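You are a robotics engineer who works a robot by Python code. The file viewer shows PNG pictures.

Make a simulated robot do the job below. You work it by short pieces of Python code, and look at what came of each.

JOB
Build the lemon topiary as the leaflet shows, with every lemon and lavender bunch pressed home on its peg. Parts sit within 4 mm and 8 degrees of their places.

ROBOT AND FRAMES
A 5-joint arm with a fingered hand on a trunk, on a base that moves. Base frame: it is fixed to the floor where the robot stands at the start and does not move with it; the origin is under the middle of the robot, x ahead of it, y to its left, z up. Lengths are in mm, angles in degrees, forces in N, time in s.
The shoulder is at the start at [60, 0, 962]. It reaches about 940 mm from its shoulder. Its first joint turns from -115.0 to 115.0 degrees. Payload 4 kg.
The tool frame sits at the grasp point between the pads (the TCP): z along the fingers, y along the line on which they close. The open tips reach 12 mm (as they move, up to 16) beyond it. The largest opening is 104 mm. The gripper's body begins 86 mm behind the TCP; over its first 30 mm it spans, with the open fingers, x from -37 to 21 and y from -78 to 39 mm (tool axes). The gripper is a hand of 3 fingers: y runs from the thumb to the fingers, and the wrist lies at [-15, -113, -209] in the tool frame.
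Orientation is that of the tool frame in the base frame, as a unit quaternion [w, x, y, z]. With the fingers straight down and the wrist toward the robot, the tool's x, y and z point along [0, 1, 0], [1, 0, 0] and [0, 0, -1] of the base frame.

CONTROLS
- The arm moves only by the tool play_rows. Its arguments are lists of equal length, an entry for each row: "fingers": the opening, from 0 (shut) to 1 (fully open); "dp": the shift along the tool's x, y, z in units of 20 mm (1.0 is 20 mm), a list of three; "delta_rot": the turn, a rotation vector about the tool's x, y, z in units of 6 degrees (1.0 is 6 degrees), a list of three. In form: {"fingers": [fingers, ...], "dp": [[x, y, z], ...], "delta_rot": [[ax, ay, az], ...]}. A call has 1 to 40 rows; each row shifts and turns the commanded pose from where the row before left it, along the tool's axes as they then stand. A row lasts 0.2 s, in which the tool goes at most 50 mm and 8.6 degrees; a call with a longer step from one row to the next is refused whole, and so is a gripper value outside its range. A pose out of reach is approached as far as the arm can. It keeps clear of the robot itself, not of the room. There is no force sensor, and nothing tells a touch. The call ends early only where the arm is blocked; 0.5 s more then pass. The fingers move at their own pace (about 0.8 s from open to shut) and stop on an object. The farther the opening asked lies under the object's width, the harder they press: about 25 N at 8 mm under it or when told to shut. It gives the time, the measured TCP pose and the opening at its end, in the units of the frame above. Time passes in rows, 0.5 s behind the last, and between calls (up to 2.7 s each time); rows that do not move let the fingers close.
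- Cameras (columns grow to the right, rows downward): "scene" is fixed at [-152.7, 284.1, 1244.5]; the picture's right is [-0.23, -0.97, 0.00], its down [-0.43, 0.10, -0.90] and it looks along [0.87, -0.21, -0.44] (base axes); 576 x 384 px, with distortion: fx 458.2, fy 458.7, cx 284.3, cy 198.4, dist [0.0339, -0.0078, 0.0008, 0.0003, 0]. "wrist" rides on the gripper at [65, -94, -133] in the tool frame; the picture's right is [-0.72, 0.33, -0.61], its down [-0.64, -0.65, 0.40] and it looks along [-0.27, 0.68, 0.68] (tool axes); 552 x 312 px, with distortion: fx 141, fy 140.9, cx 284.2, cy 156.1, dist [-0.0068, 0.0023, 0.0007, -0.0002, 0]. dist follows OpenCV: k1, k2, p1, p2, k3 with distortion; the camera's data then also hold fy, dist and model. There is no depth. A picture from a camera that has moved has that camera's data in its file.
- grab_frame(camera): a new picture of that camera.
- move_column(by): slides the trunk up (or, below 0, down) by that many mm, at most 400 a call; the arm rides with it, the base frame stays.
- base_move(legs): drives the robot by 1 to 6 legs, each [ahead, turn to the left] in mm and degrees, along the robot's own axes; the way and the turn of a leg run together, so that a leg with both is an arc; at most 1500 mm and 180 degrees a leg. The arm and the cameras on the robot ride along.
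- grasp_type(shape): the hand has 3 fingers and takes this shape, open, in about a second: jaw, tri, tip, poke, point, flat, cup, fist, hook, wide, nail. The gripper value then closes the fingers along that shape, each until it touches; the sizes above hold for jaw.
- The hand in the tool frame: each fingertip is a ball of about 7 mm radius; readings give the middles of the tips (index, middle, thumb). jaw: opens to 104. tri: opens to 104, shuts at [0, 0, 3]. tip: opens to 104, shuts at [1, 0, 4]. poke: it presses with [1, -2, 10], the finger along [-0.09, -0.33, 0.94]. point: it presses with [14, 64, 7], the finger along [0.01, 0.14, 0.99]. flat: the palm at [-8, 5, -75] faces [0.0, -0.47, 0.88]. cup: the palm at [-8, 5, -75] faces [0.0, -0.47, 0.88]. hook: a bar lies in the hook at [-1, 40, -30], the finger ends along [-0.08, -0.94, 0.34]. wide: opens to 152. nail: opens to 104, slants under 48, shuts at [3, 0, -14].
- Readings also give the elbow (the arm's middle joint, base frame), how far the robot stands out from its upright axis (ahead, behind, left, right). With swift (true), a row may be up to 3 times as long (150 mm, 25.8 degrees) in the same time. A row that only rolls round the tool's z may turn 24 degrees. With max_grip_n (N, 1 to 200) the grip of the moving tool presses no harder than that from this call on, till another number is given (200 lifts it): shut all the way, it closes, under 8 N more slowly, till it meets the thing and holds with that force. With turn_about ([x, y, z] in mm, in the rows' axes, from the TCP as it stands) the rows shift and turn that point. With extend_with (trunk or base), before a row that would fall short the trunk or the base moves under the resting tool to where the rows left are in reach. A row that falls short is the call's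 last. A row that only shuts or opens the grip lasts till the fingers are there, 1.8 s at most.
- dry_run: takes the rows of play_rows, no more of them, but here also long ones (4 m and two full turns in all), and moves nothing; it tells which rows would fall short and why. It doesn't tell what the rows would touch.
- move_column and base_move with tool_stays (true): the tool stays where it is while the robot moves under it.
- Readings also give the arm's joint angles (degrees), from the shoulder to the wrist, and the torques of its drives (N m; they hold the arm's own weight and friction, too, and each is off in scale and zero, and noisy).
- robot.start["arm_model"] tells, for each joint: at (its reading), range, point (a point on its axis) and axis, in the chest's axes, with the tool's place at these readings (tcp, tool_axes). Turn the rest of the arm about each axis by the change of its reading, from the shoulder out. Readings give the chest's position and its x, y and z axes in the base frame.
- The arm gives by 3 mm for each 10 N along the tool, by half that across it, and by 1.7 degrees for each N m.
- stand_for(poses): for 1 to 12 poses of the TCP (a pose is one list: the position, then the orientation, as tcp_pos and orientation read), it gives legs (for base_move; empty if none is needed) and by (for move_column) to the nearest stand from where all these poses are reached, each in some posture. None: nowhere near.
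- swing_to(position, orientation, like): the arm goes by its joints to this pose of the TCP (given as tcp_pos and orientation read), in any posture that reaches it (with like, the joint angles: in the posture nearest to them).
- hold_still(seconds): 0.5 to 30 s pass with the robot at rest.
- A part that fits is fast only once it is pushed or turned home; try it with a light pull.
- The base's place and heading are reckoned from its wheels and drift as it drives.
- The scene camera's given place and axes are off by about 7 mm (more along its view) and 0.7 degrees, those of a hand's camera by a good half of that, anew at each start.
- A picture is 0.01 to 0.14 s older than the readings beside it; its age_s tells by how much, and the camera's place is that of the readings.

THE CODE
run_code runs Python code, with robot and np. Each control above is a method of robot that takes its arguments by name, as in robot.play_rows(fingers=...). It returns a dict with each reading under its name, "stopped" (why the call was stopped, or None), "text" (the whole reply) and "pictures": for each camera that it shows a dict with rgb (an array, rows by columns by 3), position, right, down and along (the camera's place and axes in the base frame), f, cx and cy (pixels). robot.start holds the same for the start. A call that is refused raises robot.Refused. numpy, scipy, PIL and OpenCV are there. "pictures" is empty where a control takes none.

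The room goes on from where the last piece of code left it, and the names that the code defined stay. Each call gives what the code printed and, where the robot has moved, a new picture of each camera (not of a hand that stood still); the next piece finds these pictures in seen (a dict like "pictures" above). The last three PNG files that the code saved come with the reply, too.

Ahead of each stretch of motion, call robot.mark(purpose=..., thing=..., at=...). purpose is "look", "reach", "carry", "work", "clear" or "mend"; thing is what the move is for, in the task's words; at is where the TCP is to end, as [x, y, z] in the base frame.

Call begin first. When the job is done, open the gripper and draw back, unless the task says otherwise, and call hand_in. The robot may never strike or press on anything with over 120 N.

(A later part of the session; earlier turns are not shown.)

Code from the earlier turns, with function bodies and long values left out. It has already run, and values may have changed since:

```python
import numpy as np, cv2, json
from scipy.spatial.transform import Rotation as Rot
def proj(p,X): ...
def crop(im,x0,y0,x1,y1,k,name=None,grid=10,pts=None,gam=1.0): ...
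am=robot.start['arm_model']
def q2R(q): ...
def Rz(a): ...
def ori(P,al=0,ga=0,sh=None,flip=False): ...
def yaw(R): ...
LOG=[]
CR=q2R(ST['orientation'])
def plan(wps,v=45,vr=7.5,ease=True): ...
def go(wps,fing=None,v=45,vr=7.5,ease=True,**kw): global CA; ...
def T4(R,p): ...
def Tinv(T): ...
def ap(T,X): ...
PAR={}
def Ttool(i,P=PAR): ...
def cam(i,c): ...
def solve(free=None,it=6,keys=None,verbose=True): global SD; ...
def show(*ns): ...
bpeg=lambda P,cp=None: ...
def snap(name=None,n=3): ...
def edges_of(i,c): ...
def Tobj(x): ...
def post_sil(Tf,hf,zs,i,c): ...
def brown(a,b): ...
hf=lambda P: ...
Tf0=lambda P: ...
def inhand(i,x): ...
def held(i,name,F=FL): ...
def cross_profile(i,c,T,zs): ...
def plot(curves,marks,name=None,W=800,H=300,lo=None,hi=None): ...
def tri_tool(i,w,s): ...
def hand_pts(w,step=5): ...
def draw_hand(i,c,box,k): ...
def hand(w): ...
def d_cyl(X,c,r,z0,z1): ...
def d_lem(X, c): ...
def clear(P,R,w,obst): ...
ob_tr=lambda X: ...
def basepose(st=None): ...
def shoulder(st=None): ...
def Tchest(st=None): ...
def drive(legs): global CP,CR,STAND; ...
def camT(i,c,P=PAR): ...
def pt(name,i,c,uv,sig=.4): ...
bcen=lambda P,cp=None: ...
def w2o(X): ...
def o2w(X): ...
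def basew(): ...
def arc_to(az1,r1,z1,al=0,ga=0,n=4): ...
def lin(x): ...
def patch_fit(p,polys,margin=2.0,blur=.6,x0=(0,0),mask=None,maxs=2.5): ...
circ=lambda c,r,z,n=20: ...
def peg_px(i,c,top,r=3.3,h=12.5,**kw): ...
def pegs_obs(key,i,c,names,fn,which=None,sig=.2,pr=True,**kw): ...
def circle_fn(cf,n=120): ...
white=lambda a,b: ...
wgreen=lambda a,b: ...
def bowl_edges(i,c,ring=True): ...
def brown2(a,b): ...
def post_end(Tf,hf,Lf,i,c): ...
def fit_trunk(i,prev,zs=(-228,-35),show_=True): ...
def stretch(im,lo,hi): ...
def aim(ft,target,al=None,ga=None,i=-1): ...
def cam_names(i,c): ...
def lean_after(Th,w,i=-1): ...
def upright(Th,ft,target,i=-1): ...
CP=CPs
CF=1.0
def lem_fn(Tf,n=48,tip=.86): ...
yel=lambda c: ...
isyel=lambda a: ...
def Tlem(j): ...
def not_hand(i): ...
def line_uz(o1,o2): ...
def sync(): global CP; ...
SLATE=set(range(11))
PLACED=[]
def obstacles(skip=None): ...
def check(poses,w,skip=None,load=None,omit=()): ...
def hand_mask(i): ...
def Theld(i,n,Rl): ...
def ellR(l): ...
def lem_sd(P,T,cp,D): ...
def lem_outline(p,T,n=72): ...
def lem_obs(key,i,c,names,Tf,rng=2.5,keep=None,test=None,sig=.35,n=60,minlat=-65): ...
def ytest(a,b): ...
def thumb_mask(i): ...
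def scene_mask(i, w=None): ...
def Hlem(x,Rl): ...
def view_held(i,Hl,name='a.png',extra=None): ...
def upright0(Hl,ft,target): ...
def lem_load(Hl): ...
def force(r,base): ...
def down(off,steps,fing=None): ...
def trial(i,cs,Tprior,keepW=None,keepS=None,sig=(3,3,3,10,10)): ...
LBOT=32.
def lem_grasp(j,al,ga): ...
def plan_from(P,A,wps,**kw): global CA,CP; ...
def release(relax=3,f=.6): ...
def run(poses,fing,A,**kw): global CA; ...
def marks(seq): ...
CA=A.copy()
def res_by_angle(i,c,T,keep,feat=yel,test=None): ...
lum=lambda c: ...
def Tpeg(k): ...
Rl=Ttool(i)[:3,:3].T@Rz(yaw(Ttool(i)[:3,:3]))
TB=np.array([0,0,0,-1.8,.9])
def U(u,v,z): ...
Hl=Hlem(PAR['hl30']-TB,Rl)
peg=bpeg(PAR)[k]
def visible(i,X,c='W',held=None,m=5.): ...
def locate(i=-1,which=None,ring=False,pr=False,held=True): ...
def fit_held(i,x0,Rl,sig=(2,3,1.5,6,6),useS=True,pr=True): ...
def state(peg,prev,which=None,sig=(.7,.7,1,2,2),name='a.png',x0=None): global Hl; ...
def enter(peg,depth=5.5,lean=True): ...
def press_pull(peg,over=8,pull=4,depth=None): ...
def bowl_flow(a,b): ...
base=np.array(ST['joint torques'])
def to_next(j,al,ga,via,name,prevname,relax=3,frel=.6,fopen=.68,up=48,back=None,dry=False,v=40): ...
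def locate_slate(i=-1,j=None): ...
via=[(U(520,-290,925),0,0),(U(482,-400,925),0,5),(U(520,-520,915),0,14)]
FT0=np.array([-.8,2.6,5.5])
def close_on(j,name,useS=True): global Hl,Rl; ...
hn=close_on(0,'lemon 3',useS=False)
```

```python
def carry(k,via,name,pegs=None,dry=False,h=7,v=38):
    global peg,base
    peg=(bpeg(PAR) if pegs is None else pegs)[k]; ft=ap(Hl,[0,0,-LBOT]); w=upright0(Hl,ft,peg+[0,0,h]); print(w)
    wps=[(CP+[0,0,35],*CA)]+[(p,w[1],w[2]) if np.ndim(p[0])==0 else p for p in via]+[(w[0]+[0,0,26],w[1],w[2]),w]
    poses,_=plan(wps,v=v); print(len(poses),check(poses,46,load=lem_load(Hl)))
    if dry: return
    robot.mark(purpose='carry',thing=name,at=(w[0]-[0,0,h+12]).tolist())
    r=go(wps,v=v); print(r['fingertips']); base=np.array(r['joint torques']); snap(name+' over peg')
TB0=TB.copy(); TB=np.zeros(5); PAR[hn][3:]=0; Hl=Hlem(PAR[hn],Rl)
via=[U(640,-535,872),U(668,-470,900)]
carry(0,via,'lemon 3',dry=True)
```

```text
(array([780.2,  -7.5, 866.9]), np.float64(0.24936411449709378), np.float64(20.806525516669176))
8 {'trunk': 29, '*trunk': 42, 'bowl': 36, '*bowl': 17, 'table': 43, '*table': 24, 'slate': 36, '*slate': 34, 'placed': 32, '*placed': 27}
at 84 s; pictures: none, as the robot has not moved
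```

```python
def scene_mask(i,w=None):
    p=cam(i,'S'); H=hand_pts(LOG[i]['st']['grip_width'],3); Sp=[np.c_[ap(Ttool(i),H[:,:3]),H[:,3]]]; B=PAR['bowl']
    Sp.append(np.array([[B[0],B[1],z,11.5] for z in np.arange(B[3],B[3]+195,4)]))
    Sp=np.vstack(Sp); z=(Sp[:,:3]-p['position'])@p['along']; m=z<(Ttool(i)[:3,3]-p['position'])@p['along']+5; Sp=Sp[m]
    for q in PLACED: Sp=np.vstack([Sp,[np.r_[q+[0,0,z],r] for z,r in((0,27),(-10,23),(14,22),(30,8))]])
    z=(Sp[:,:3]-p['position'])@p['along']; uv=proj(p,Sp[:,:3]); r=Sp[:,3]/z*p['f']+1
    return lambda u,X:(np.linalg.norm(u[:,None]-uv[None],axis=2)-r).min(1)>0
carry(0,via,'lemon 3'); free=[1,3,4]; hn=state(peg,hn,free,sig=(.7,.7,1,1.5,1.5))
```

```text
(array([780.2,  -7.5, 866.9]), np.float64(0.24936411449709378), np.float64(20.806525516669176))
8 {'trunk': 29, '*trunk': 42, 'bowl': 36, '*bowl': 17, 'table': 43, '*table': 24, 'slate': 36, '*slate': 34, 'placed': 32, '*placed': 27}
t 85.8 stop None tcp [777.6 -11.2 867.2] err [-2.6 -3.7  0.3] rot err [0.16, -0.29, -0.24] w 45.4 q [-82.1, 34.5, 0.0, 80.9, 0.0, 48.1, 1.0] chest [211.6, -213.0, 961.9]
[[6.7, 31.1, 4.0], [-10.7, 30.1, 2.7], [0.7, -29.4, 3.5]]
(58, 0) [1, 3] [] [52, 60] n40 [0.77, 2.11, -0.07, 0.01, -0.01, -0.02] +- [0.14, 0.12, 0.14, 0.06, 0.07, 0.05]
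65 27 [0.09, 0.44] hl40 [-0.65, 1.33, 6.54, -1.04, 0.83] +- [0.13, 0.27, 0.36, 1.12, 1.04]
hole - peg [-1.2 -1.9  7.3] lean [0.1 1.1] force (np.float64(0.0), np.float64(0.0))
at 86 s; pictures: scene, wrist, a.png
```

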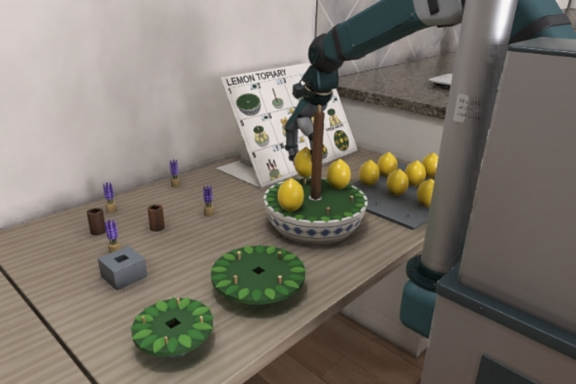

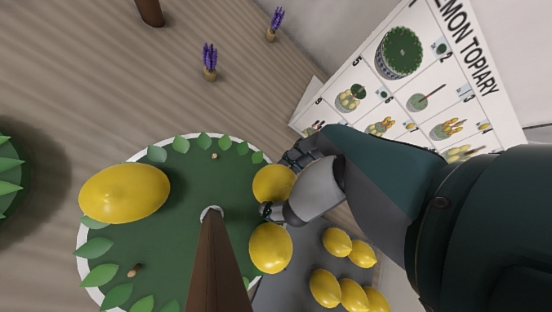

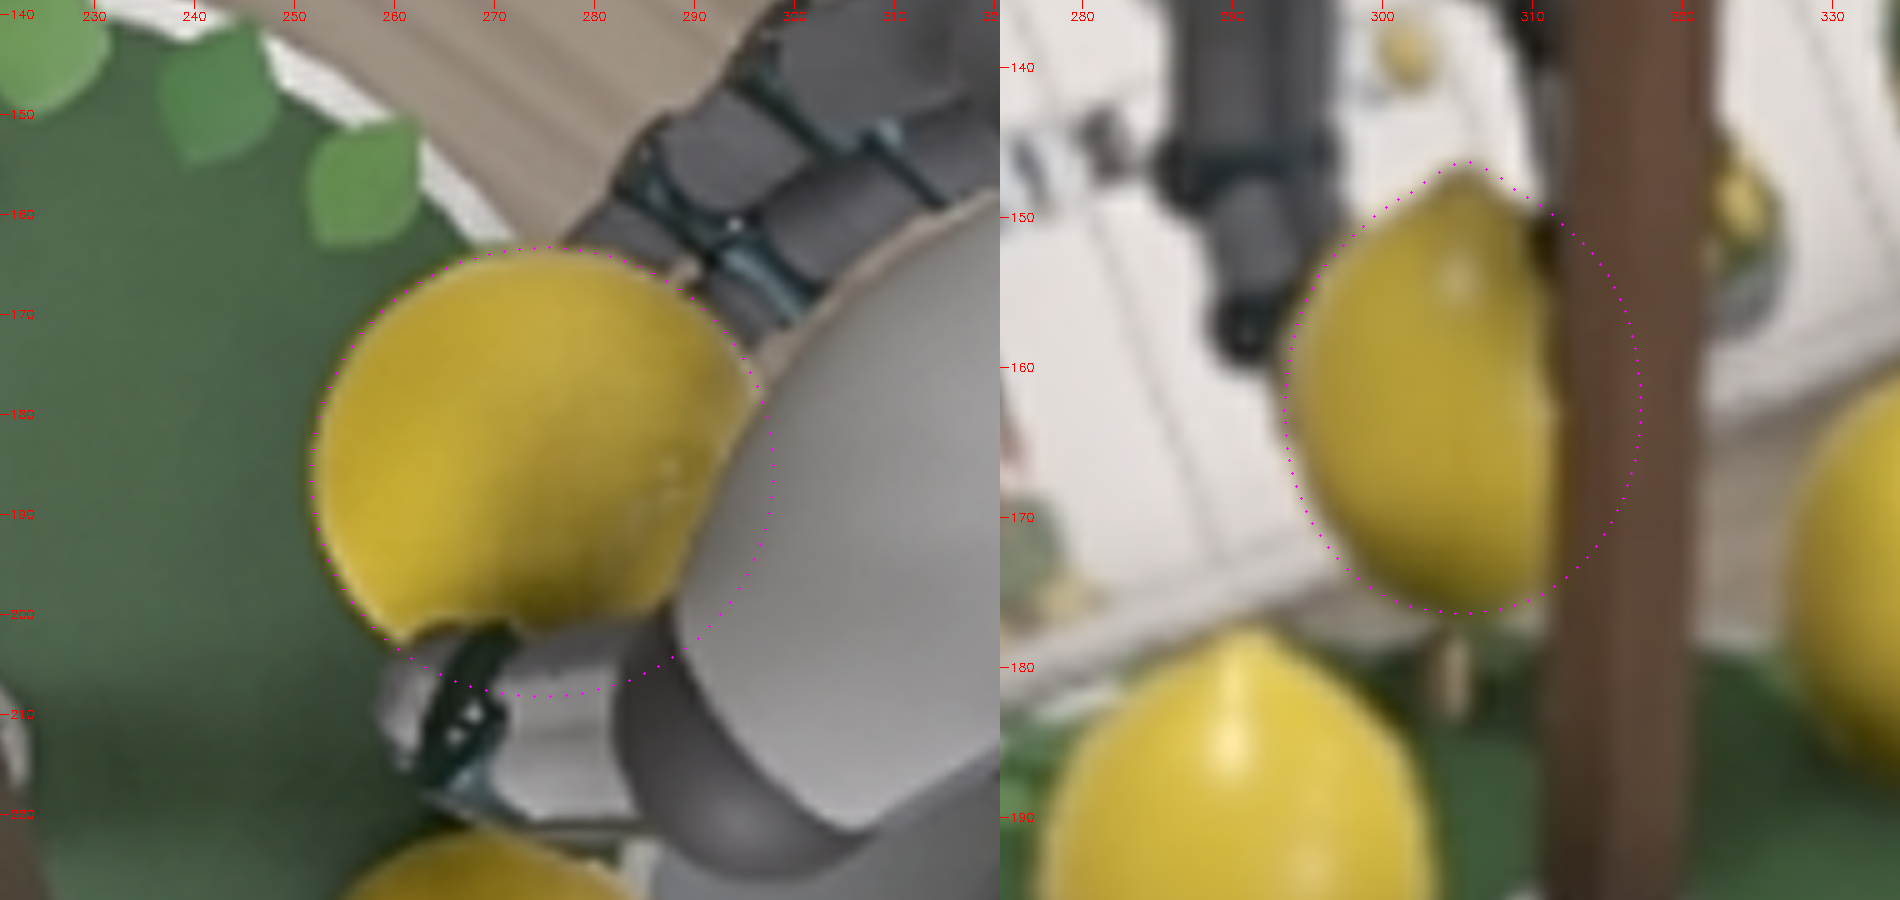

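```python
import inspect
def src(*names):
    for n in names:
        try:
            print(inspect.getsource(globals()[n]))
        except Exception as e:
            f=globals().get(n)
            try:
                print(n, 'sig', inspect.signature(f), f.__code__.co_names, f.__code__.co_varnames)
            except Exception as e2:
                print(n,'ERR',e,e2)
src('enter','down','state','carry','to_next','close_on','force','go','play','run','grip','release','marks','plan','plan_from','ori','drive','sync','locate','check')
print(CP,CA,CF,hn,free)
```

```text
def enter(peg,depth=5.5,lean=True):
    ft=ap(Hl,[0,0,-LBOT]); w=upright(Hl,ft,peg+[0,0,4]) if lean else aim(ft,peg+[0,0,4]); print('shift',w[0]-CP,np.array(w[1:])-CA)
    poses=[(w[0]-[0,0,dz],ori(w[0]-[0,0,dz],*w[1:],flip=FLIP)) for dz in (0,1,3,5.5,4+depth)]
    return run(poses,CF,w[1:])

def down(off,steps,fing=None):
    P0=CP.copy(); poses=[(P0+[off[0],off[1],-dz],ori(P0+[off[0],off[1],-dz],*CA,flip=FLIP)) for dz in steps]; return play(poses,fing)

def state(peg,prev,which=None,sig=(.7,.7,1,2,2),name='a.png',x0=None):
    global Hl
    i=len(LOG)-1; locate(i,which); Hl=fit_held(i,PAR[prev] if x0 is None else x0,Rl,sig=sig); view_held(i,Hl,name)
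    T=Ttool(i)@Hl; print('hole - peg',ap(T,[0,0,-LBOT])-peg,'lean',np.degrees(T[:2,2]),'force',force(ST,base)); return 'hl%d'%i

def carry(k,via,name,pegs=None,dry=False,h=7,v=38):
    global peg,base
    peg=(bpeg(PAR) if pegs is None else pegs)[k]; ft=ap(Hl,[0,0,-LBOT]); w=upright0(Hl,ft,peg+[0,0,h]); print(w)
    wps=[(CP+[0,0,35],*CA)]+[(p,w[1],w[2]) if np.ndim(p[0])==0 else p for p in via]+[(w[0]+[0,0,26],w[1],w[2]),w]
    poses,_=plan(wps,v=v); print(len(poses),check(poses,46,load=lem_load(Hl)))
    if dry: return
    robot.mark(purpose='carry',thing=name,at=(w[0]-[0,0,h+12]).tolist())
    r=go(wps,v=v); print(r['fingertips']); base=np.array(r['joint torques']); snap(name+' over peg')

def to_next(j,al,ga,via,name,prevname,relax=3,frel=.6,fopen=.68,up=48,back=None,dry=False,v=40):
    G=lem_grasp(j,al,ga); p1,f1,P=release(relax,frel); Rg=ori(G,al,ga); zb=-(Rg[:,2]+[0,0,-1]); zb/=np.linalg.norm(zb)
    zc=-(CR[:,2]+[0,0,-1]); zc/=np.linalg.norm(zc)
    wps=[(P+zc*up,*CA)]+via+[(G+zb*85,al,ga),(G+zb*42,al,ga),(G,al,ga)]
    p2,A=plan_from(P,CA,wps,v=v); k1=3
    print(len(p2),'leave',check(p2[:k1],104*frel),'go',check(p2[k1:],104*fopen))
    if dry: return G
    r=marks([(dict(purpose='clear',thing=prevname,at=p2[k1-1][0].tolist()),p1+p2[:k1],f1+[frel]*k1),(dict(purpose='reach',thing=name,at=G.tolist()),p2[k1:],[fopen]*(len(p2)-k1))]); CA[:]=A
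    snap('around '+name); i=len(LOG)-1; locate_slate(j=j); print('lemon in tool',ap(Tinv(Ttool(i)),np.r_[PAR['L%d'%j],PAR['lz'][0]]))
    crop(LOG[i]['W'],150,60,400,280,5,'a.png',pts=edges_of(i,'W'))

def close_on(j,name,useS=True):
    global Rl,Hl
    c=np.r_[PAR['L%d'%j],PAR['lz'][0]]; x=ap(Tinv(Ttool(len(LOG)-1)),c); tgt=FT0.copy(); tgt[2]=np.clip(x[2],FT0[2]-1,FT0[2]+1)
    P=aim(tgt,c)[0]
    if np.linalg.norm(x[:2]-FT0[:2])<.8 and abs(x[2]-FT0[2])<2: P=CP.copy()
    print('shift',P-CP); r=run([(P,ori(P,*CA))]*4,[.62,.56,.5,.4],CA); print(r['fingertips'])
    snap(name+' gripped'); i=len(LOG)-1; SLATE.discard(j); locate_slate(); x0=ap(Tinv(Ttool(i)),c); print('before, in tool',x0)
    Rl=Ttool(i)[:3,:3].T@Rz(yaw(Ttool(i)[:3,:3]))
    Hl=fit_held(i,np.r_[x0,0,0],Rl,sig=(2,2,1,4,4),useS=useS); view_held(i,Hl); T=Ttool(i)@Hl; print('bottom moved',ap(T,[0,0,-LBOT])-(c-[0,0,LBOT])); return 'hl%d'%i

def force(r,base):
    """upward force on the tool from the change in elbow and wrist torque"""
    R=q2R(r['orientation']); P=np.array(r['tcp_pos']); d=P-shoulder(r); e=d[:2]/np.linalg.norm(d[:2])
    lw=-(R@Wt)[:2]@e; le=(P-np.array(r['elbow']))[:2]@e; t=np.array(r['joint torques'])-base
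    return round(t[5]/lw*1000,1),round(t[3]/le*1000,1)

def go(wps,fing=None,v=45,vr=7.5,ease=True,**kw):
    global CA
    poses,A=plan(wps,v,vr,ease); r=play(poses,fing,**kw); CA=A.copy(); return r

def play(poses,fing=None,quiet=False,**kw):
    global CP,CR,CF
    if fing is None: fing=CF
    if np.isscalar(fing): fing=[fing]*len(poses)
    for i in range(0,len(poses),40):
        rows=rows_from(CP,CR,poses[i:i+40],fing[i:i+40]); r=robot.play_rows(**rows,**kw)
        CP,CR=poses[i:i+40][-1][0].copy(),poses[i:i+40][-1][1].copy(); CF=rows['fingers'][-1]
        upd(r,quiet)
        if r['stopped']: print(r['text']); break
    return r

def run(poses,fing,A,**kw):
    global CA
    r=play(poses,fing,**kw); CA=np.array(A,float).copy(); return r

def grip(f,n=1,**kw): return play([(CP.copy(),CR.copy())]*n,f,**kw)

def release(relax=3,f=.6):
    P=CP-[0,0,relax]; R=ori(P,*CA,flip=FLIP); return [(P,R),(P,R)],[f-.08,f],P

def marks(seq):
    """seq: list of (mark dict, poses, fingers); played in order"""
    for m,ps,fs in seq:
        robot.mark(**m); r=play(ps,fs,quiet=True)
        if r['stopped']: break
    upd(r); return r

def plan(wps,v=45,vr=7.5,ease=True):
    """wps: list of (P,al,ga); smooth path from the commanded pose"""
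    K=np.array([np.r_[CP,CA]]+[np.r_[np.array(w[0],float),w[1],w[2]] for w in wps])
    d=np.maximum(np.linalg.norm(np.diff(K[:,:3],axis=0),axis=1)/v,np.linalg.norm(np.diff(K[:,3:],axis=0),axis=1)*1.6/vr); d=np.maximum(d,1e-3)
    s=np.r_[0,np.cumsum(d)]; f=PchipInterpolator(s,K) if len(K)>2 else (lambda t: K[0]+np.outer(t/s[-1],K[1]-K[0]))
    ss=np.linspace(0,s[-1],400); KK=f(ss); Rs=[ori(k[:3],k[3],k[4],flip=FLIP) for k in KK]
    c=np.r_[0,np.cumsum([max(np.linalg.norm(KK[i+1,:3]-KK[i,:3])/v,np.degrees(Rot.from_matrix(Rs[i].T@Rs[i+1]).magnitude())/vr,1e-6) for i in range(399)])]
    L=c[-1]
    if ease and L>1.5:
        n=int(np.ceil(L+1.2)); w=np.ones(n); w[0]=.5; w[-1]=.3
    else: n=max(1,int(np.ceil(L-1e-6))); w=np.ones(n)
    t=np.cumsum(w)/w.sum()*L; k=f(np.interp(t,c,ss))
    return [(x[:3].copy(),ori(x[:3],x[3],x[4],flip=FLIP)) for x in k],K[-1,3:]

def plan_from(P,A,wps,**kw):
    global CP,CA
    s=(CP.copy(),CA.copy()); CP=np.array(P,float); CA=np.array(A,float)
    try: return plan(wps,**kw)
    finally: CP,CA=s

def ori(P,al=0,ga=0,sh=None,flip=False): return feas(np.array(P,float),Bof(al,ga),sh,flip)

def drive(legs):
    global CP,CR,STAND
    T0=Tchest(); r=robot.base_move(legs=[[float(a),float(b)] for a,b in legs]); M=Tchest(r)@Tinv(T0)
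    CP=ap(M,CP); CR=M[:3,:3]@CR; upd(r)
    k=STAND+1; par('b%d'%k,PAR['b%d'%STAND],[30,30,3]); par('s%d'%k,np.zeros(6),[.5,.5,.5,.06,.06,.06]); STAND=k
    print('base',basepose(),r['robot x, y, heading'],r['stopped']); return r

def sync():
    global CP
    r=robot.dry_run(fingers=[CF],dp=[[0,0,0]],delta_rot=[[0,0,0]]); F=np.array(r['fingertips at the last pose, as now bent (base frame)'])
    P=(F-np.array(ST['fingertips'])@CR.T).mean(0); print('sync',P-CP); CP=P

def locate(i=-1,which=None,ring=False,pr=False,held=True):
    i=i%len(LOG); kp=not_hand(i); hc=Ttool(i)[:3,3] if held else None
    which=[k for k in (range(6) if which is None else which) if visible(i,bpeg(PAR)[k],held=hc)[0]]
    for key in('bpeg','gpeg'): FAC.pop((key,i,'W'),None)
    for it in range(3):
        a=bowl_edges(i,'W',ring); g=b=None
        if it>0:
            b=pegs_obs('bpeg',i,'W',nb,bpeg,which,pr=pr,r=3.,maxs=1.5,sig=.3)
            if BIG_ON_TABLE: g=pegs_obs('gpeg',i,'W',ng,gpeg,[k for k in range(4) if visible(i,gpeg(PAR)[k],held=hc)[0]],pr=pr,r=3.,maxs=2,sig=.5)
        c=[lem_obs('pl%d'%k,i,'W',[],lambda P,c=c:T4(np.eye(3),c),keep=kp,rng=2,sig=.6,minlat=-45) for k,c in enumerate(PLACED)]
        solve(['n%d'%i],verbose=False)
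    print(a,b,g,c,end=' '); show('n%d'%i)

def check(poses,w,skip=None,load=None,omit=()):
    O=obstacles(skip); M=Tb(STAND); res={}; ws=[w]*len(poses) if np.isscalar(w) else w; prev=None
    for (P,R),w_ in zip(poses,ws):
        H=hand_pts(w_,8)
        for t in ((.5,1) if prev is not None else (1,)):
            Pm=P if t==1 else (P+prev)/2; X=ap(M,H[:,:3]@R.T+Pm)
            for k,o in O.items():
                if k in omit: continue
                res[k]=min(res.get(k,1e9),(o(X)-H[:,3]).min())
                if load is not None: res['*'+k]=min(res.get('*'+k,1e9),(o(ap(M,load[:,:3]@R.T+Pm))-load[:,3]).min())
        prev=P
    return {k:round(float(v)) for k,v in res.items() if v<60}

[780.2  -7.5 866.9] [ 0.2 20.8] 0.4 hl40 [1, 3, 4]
at 86 s; pictures: none, as the robot has not moved
```

```python
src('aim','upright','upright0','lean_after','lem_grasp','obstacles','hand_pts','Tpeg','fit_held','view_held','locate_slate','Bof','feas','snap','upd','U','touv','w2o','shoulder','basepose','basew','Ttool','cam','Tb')
hn=state(peg,hn,free)
print(PLACED, peg, base)
```

```text
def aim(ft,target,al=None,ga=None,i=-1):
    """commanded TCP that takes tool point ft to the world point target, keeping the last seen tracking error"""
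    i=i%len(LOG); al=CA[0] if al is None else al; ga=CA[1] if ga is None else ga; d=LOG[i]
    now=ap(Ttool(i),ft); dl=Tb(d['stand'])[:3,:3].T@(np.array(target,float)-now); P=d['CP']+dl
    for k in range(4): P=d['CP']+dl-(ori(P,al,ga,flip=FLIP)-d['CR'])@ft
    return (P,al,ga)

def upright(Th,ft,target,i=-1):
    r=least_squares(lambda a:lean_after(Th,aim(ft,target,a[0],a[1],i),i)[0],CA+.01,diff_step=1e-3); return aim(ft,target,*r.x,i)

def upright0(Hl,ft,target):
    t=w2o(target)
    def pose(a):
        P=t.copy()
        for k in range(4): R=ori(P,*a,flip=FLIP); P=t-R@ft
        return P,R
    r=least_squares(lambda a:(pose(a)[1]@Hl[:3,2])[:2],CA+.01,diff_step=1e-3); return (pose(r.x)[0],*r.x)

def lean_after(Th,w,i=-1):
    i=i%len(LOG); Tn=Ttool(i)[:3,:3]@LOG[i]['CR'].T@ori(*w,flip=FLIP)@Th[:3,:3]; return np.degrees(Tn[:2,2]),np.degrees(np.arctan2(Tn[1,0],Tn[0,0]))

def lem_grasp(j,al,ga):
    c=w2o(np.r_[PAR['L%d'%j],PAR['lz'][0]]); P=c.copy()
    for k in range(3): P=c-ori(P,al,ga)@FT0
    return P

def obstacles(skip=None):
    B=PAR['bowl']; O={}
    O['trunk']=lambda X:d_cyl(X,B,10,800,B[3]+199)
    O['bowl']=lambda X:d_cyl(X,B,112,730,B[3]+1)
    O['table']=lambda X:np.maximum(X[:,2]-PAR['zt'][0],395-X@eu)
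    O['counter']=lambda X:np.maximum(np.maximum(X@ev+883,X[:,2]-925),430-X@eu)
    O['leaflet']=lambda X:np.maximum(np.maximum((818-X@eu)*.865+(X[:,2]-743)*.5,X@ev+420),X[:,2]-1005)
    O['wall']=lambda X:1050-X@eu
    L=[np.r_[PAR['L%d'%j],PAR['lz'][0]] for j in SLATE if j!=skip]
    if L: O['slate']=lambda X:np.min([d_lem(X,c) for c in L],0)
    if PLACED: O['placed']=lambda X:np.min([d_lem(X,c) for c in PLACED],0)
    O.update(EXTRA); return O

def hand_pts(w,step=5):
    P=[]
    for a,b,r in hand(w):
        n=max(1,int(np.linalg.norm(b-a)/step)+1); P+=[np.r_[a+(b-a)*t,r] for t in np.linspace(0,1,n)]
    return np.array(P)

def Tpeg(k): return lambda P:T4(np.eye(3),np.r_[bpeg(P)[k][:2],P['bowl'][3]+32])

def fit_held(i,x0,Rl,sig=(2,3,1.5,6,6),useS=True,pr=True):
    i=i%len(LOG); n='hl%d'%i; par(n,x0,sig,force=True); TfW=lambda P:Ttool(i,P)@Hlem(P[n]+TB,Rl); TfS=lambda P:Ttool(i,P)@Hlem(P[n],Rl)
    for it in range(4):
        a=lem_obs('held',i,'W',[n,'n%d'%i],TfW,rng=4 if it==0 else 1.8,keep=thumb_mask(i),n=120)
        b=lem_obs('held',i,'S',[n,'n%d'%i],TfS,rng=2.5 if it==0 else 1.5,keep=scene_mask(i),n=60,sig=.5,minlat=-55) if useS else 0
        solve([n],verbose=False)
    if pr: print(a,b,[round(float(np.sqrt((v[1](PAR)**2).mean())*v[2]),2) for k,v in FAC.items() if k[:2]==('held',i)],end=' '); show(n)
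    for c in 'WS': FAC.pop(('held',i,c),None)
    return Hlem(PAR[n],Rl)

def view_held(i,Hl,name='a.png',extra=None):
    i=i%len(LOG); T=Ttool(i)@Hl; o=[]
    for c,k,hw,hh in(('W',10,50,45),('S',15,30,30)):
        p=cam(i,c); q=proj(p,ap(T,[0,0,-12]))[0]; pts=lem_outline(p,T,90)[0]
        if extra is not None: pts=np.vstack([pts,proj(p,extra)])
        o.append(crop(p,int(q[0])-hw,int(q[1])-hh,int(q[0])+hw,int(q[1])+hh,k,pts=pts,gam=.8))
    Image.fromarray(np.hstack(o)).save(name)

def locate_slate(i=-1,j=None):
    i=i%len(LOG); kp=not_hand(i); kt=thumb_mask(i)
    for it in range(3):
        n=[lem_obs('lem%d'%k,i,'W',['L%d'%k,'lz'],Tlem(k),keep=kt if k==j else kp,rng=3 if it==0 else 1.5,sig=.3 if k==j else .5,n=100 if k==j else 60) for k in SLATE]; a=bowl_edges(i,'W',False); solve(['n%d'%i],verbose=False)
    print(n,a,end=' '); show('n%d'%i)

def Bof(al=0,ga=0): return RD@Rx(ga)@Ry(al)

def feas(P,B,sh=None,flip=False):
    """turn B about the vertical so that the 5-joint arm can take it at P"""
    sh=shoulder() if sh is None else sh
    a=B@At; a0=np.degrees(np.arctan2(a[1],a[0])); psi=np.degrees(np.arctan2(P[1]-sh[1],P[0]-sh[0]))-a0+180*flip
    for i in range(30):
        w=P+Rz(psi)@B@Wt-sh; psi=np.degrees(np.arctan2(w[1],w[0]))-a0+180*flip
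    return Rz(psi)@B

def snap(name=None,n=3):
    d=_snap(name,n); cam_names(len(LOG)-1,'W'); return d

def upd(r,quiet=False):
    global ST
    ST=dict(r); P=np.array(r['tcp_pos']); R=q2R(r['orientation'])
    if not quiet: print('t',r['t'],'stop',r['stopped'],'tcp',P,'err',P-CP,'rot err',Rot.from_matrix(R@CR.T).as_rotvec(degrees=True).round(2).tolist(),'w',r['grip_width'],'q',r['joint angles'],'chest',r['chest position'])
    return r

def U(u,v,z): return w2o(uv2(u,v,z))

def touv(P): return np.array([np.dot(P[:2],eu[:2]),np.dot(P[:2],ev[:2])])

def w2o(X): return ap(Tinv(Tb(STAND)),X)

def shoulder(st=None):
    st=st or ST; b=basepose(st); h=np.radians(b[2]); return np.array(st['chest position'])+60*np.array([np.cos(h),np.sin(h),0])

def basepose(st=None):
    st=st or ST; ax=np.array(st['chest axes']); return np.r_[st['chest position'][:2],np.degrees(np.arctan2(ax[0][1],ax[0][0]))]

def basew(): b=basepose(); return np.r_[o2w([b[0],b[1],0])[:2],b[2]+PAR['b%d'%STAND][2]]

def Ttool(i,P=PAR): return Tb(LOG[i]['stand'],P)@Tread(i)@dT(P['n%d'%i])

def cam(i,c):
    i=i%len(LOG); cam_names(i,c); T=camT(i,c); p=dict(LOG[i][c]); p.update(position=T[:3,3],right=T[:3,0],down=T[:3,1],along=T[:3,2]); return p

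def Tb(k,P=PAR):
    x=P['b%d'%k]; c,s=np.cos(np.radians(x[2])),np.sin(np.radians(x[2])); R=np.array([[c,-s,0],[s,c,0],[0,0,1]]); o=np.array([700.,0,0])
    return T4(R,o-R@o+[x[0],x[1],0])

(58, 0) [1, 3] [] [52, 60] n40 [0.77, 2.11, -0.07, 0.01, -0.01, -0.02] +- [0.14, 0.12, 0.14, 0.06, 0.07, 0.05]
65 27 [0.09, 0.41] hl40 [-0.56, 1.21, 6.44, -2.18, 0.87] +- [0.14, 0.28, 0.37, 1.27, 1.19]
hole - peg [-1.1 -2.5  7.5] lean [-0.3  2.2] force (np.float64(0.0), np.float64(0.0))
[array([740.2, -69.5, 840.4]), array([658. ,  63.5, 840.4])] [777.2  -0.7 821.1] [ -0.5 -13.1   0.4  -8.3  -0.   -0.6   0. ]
at 86 s; pictures: a.png
```

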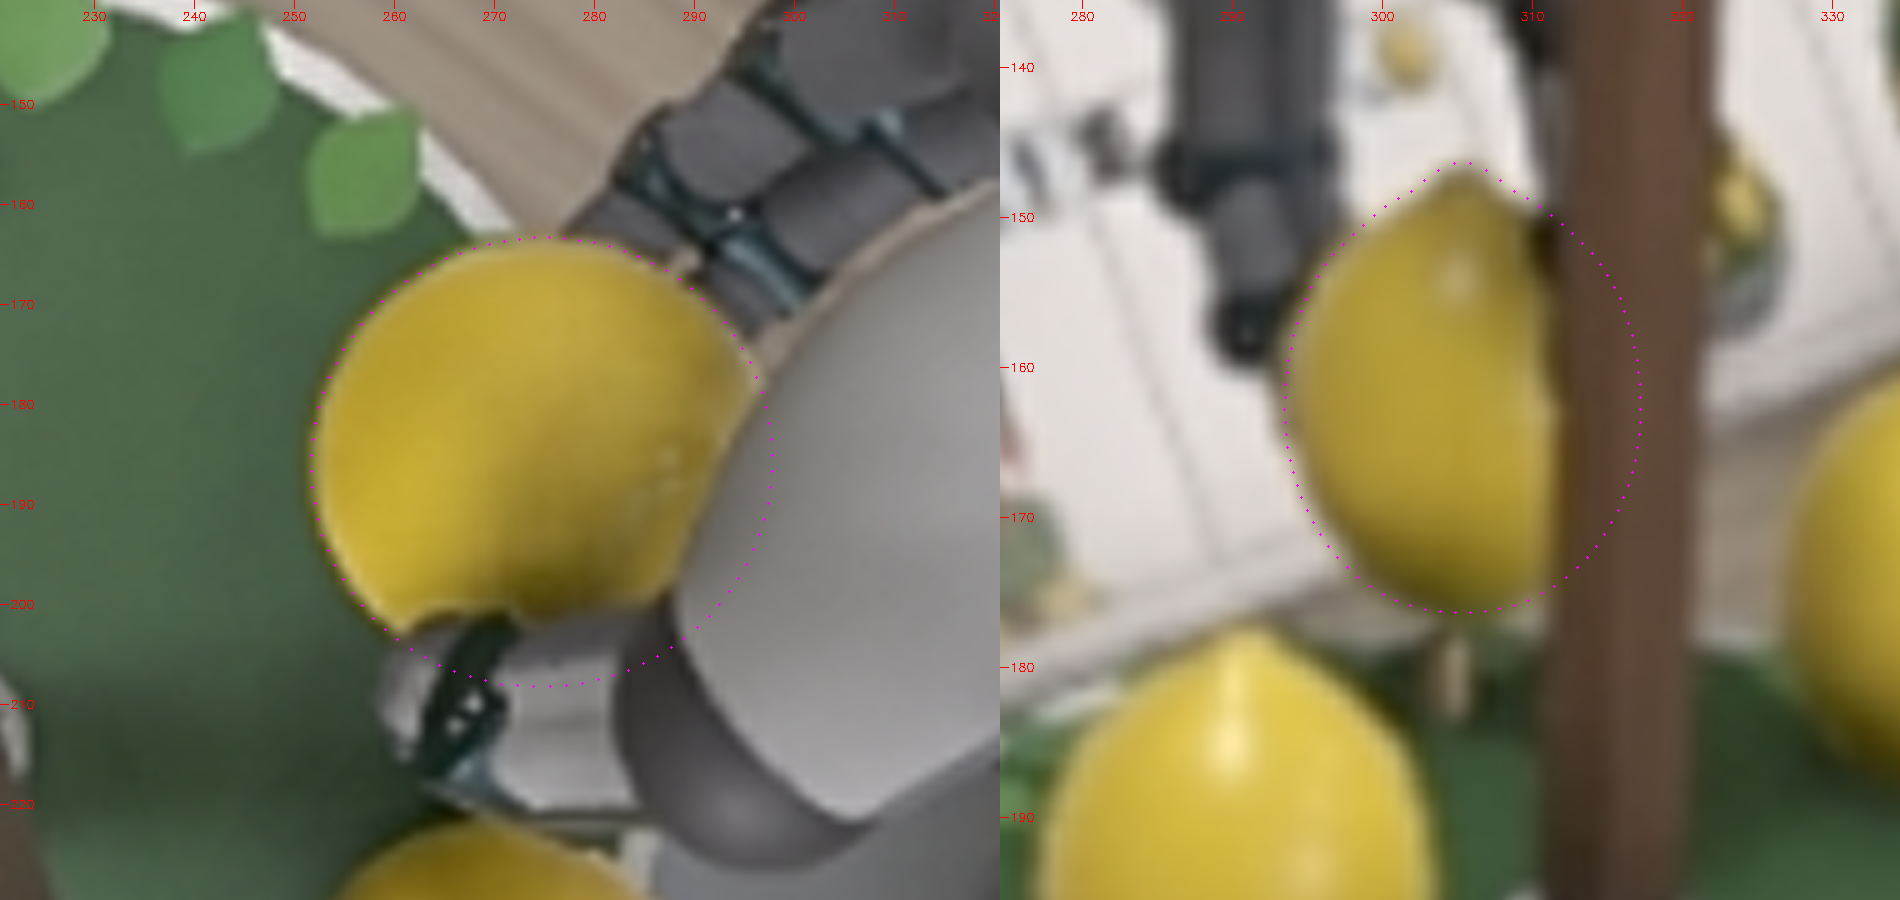

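```python
robot.mark(purpose='work',thing='lemon 3 onto its bowl peg',at=(CP+[1.1,2.2,-27]).tolist())
r=enter(peg+[0,-.2,0],depth=5.5,lean=False); snap('lemon 3 entered'); hn=state(peg,hn,free)
```

```text
shift [ 1.1  2.3 -3.5] [0. 0.]
t 87.2 stop None tcp [780.5  -5.5 853.6] err [-0.8 -0.2 -0.4] rot err [0.32, 0.0, -0.5] w 45.7 q [-82.3, 36.0, 0.0, 80.5, 0.0, 47.1, 1.2] chest [211.5, -213.2, 962.0]
(50, 0) [1, 3] [] [52, 60] n41 [-0.01, 0.79, -0.41, 0.02, -0.05, -0.05] +- [0.13, 0.1, 0.13, 0.05, 0.07, 0.04]
66 23 [0.08, 0.4] hl41 [-0.71, 0.54, 6.41, -3.46, 1.51] +- [0.14, 0.3, 0.42, 1.34, 1.23]
hole - peg [ 0.8 -0.6 -5. ] lean [-0.   3.6] force (np.float64(-14.5), np.float64(-1.0))
at 87 s; pictures: scene, wrist, a.png
```

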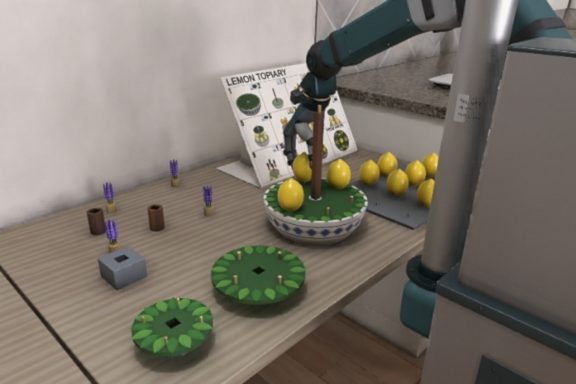

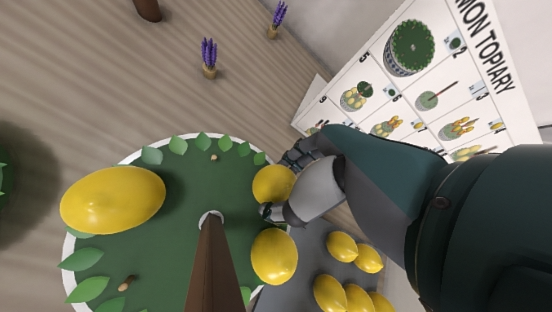

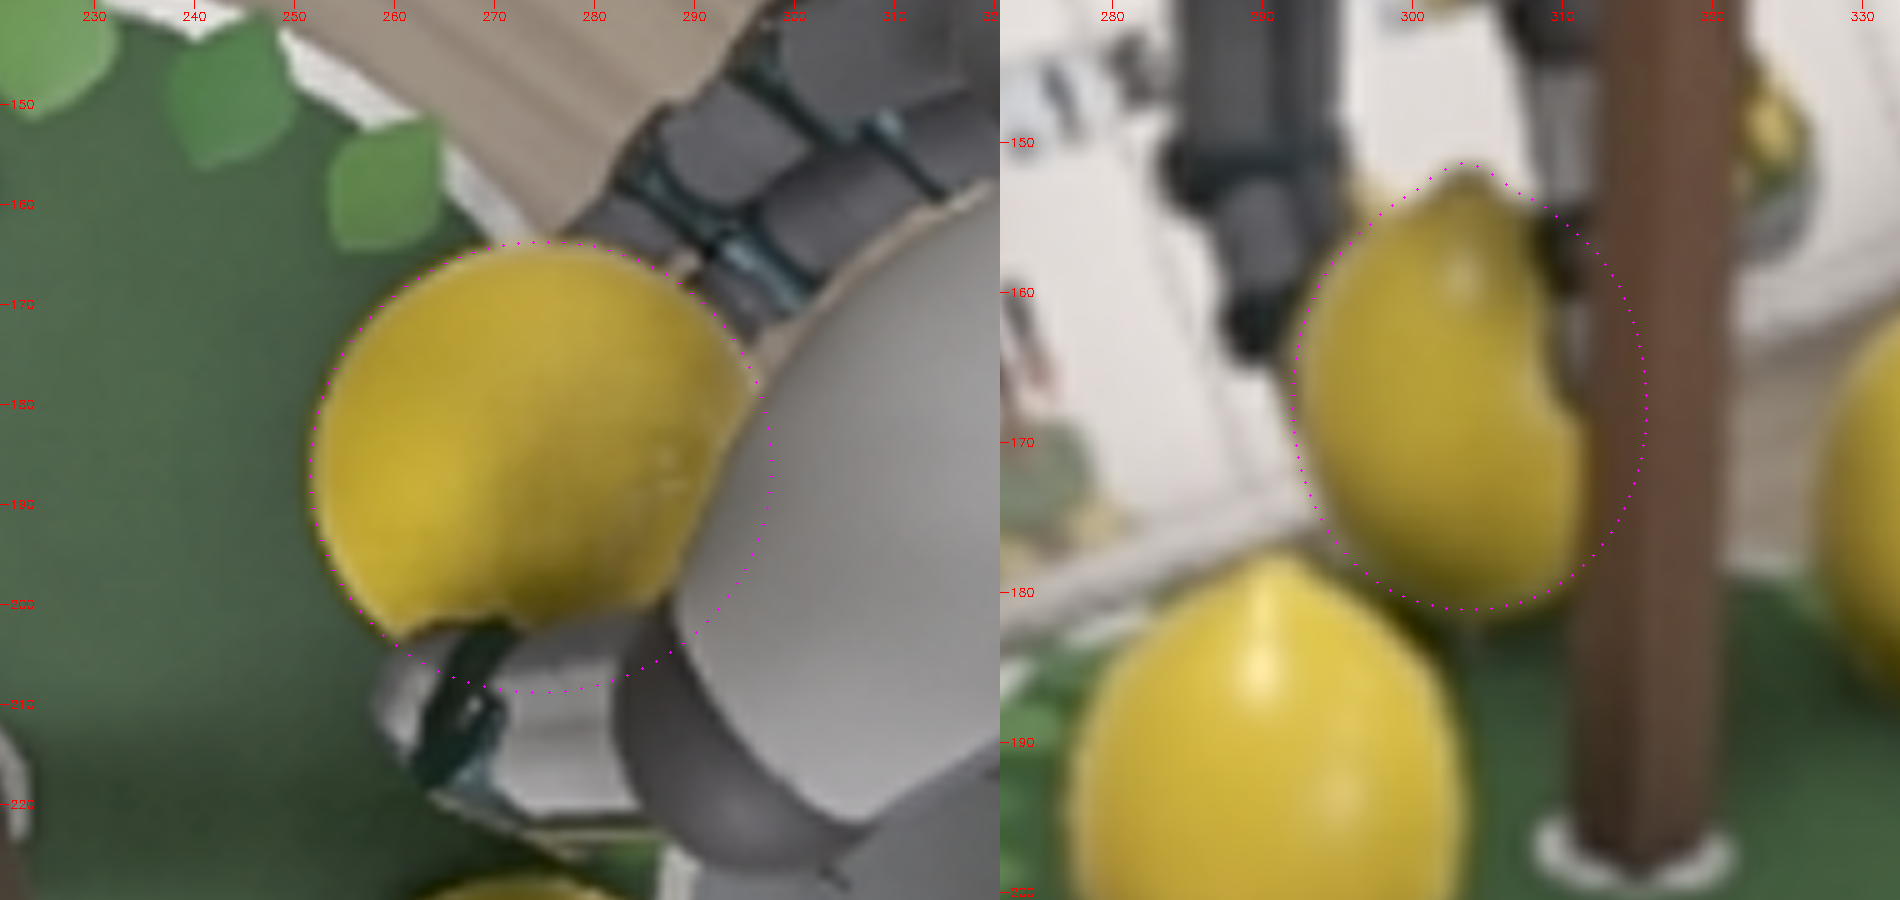

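```python
r=down([0,0],[3.5,7,10,12.5,14.5]); snap('lemon 3 pressed'); hn=state(peg,hn,free); print(r['joint torques'],base)
```

```text
t 88.4 stop None tcp [781.4  -6.8 845.5] err [ 0.1 -1.5  6. ] rot err [0.34, -0.42, -0.42] w 45.7 q [-82.3, 36.5, 0.0, 81.3, 0.0, 45.5, 1.3] chest [209.9, -214.0, 962.4]
(50, 0) [1, 3] [] [51, 60] n42 [0.84, 0.95, 0.61, -0.01, 0.04, -0.02] +- [0.12, 0.09, 0.12, 0.05, 0.07, 0.04]
66 21 [0.07, 0.29] hl42 [-1.18, -0.23, 6.13, -3.22, 1.25] +- [0.15, 0.3, 0.41, 1.26, 1.21]
hole - peg [  0.4  -1.3 -13.6] lean [-0.5  3.1] force (np.float64(-19.1), np.float64(4.4))
[-1.53, -9.12, 0.55, -6.7, 0.0, -1.23, 0.11] [ -0.5 -13.1   0.4  -8.3  -0.   -0.6   0. ]
at 88 s; pictures: scene, wrist, a.png
```

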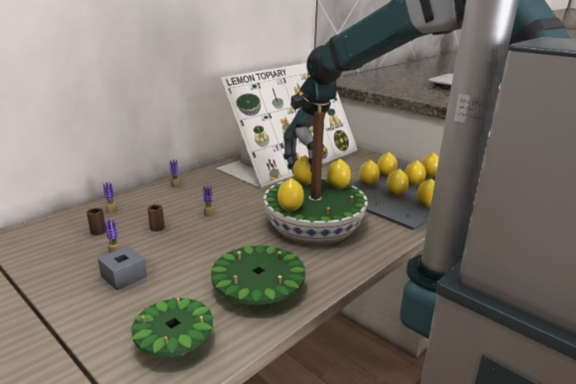

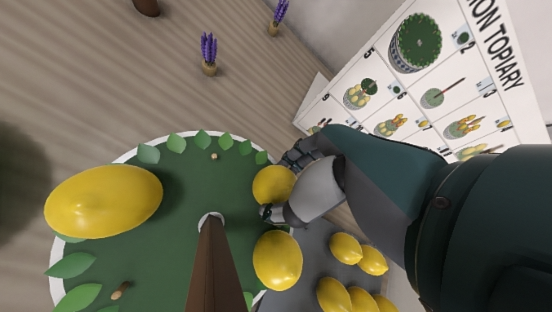

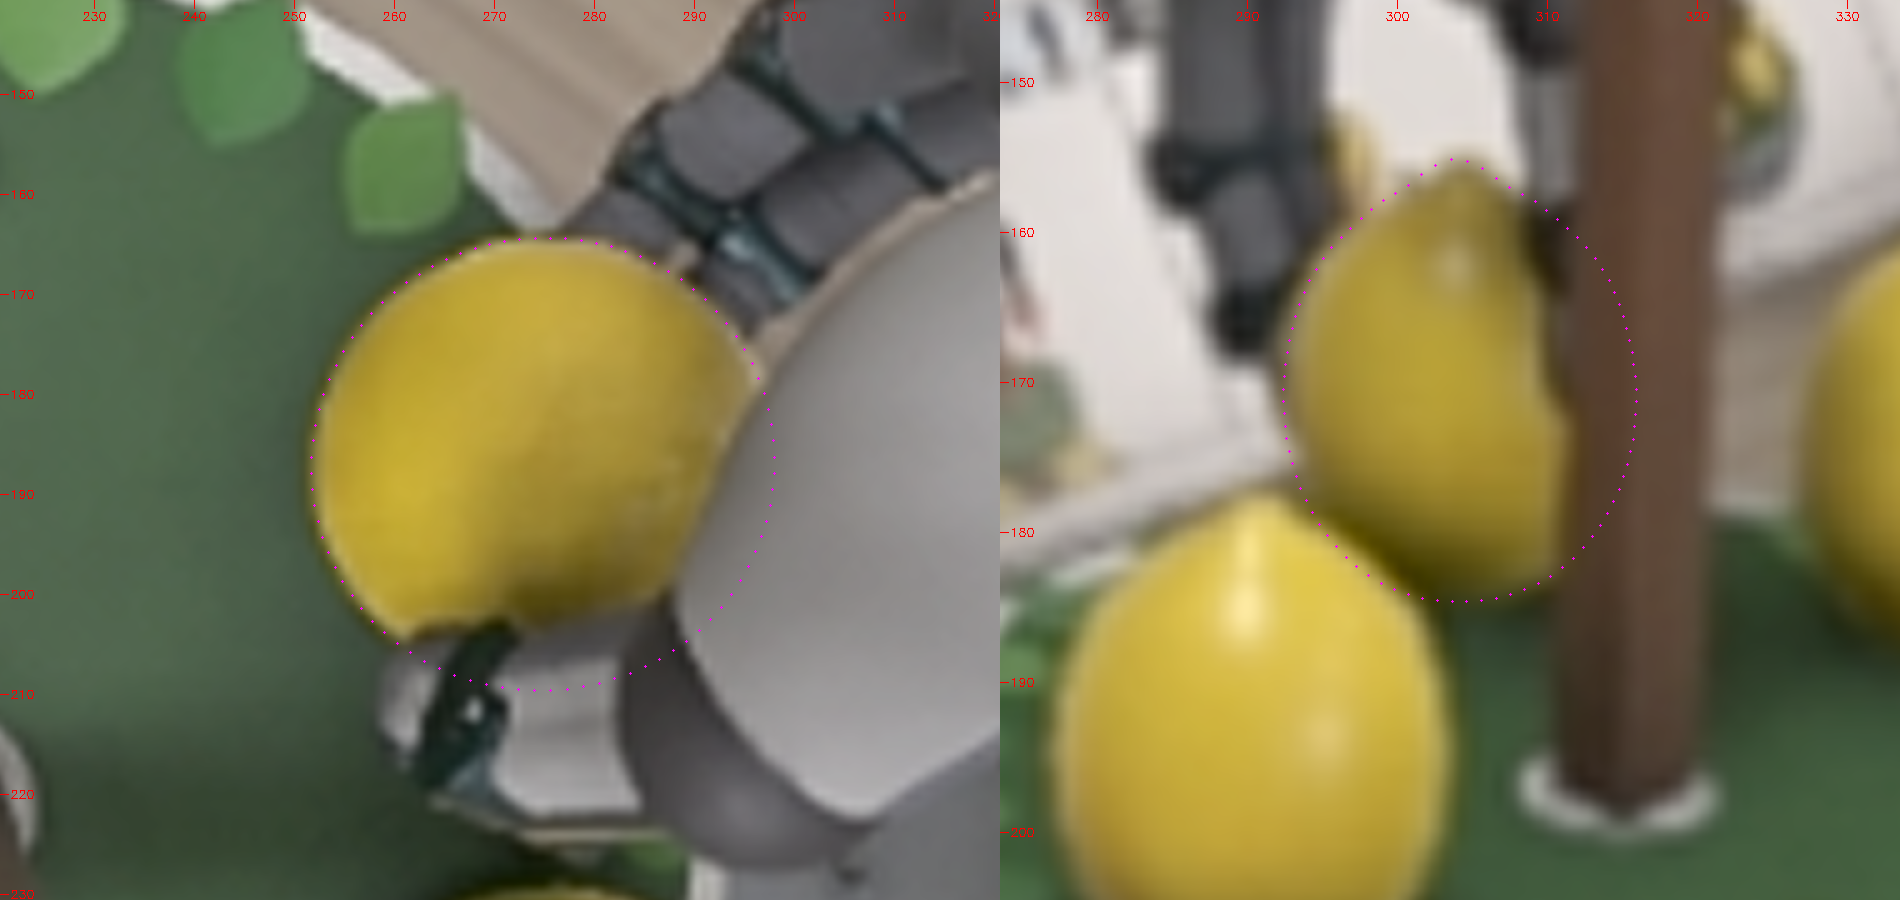

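```python
def joints(st):
    q=st['joint angles']; T=np.eye(4); C=T4(np.array(st['chest axes']).T,np.array(st['chest position'])); out=[]
    for i in range(7):
        a=np.array(am['axis'][i])
        if np.linalg.norm(a)<.5: continue
        a=a/np.linalg.norm(a); p=np.array(am['point'][i]); out.append((i,(C@T)[:3,:3]@a,ap(C@T,p)))
        R=Rot.from_rotvec(a*np.radians(q[i]-am['at'][i])).as_matrix(); M=np.eye(4); M[:3,:3]=R; M[:3,3]=p-R@p; T=T@M
    return out
def F3(st,base,pt=(0,0,35)):
    P=np.array(st['tcp_pos'])+q2R(st['orientation'])@np.array(pt,float); J=joints(st); t=np.array(st['joint torques'])-np.array(base)
    A=np.array([-np.cross(a,(P-o)/1000) for i,a,o in J]); b=np.array([t[i] for i,a,o in J]); w=1/np.array([.5,.5,.3,.1,.05])
    F=np.linalg.lstsq(A*w[:,None],b*w,rcond=None)[0]; return F.round(1),(A@F-b).round(2)
for i in range(31,43):
    st=LOG[i]['st']; b=LOG[31 if i<38 else 40]['st']['joint torques']
    print(i,LOG[i]['name'],st['joint torques'],F3(st,b),'err',np.array(st['tcp_pos'])-LOG[i]['CP'],st['chest position'])
```

```text
31 over peg 2 [0.11, -8.5, 0.44, -7.83, 0.0, -1.03, 0.0] (array([0., 0., 0.]), array([0., 0., 0., 0., 0.])) err [ 1.5 -0.9  0. ] [211.2, -213.9, 962.5]
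32 enter peg 2 [-0.42, -9.01, 0.5, -7.13, 0.0, -0.82, 0.04] (array([ 1.7,  0.1, -0.7]), array([ 0. ,  0.4, -0.3,  0.1,  0. ])) err [ 0.3  1.5 -0.4] [211.2, -213.9, 962.5]
33 pull peg 2 [-0.04, -9.3, 0.41, -7.46, 0.01, -1.06, 0.02] (array([ 0.6,  0.1, -0.8]), array([-0. ,  0.5, -0.4,  0.1, -0. ])) err [ 0.  -1.2 -1.1] [211.4, -213.8, 962.5]
34 lifted peg 2 [-0.1, -9.03, 0.49, -7.89, 0.0, -0.94, 0.03] (array([ 1. ,  0.2, -1.2]), array([-0.1,  0. , -0. ,  0. , -0. ])) err [-1.1 -0.3 -1.3] [211.2, -213.8, 962.5]
35 press peg 2 [-0.69, -5.8, 0.43, -3.43, -0.01, 0.32, 0.01] (array([3.9, 0.6, 5.4]), array([-0.2,  0.7, -0.7,  0.1, -0. ])) err [-0.3  1.2  3.9] [211.7, -214.9, 962.0]
36 pull peg 2 [-1.27, -9.7, 0.51, -8.63, -0.02, -1.16, 0.12] (array([ 1.7, -1.4, -2.6]), array([ 0.2, -0.1,  0.1, -0. ,  0. ])) err [-0.7  0.7 -3.1] [212.0, -213.1, 961.9]
37 pull peg 2b [-1.33, -11.26, 0.49, -9.3, -0.01, -1.61, 0.18] (array([ 1.4, -2.1, -4.5]), array([ 0.1,  0.4, -0.3,  0.1,  0. ])) err [-0.2  0.9 -3.8] [212.0, -213.0, 961.9]
38 around lemon 3 [-0.05, -13.51, 0.58, -7.66, -0.01, -0.53, -0.01] (array([0.2, 0.8, 0.2]), array([ 0. ,  0.6, -0.4,  0.1,  0. ])) err [-2.3 -1.4  0.7] [211.7, -213.1, 961.9]
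39 lemon 3 gripped [-0.18, -13.19, 0.61, -7.81, -0.02, -0.46, 0.01] (array([0.4, 0.5, 0.1]), array([-0. ,  0.3, -0.2,  0. , -0. ])) err [-1.9  0.4  1.6] [211.7, -213.1, 961.9]
40 lemon 3 over peg [-0.47, -13.07, 0.43, -8.29, -0.01, -0.57, 0.04] (array([0., 0., 0.]), array([0., 0., 0., 0., 0.])) err [-2.6 -3.7  0.3] [211.6, -213.0, 961.9]
41 lemon 3 entered [-0.31, -12.91, 0.48, -8.67, 0.0, -1.05, 0.03] (array([-1.8, -0.4,  0.8]), array([ 0.1,  0.1, -0. ,  0. ,  0. ])) err [-0.8 -0.2 -0.4] [211.5, -213.2, 962.0]
42 lemon 3 pressed [-1.53, -9.12, 0.55, -6.7, 0.0, -1.23, 0.11] (array([-2.2, -2.6,  7.7]), array([ 0.2,  0.1, -0.1,  0. ,  0. ])) err [ 0.1 -1.5  6. ] [209.9, -214.0, 962.4]
at 88 s; pictures: none, as the robot has not moved
```

```python
r=down([0,0],[-4,-7.5,-10]); snap('lemon 3 pulled'); hn=state(peg,hn,free); print(F3(r,base))
```

```text
t 89.4 stop None tcp [779.   -6.9 846.6] err [-2.3 -1.6 -2.9] rot err [0.21, -0.38, -0.67] w 44.9 q [-82.3, 36.2, 0.0, 81.5, 0.0, 45.8, 1.3] chest [210.8, -214.0, 961.7]
(49, 0) [1, 3] [] [49, 60] n43 [0.38, 1.59, -0.7, 0.03, 0.03, -0.13] +- [0.12, 0.09, 0.13, 0.05, 0.07, 0.04]
67 21 [0.09, 0.24] hl43 [-0.99, 0.26, 6.69, -3.16, -0.31] +- [0.15, 0.3, 0.4, 1.27, 1.22]
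hole - peg [  0.8  -0.9 -12.6] lean [-1.8  2.5] force (np.float64(-23.9), np.float64(-7.0))
(array([-2.4, -1.9, -3. ]), array([ 0.3, -0.5,  0.3, -0. ,  0. ]))
at 89 s; pictures: scene, wrist, a.png
```

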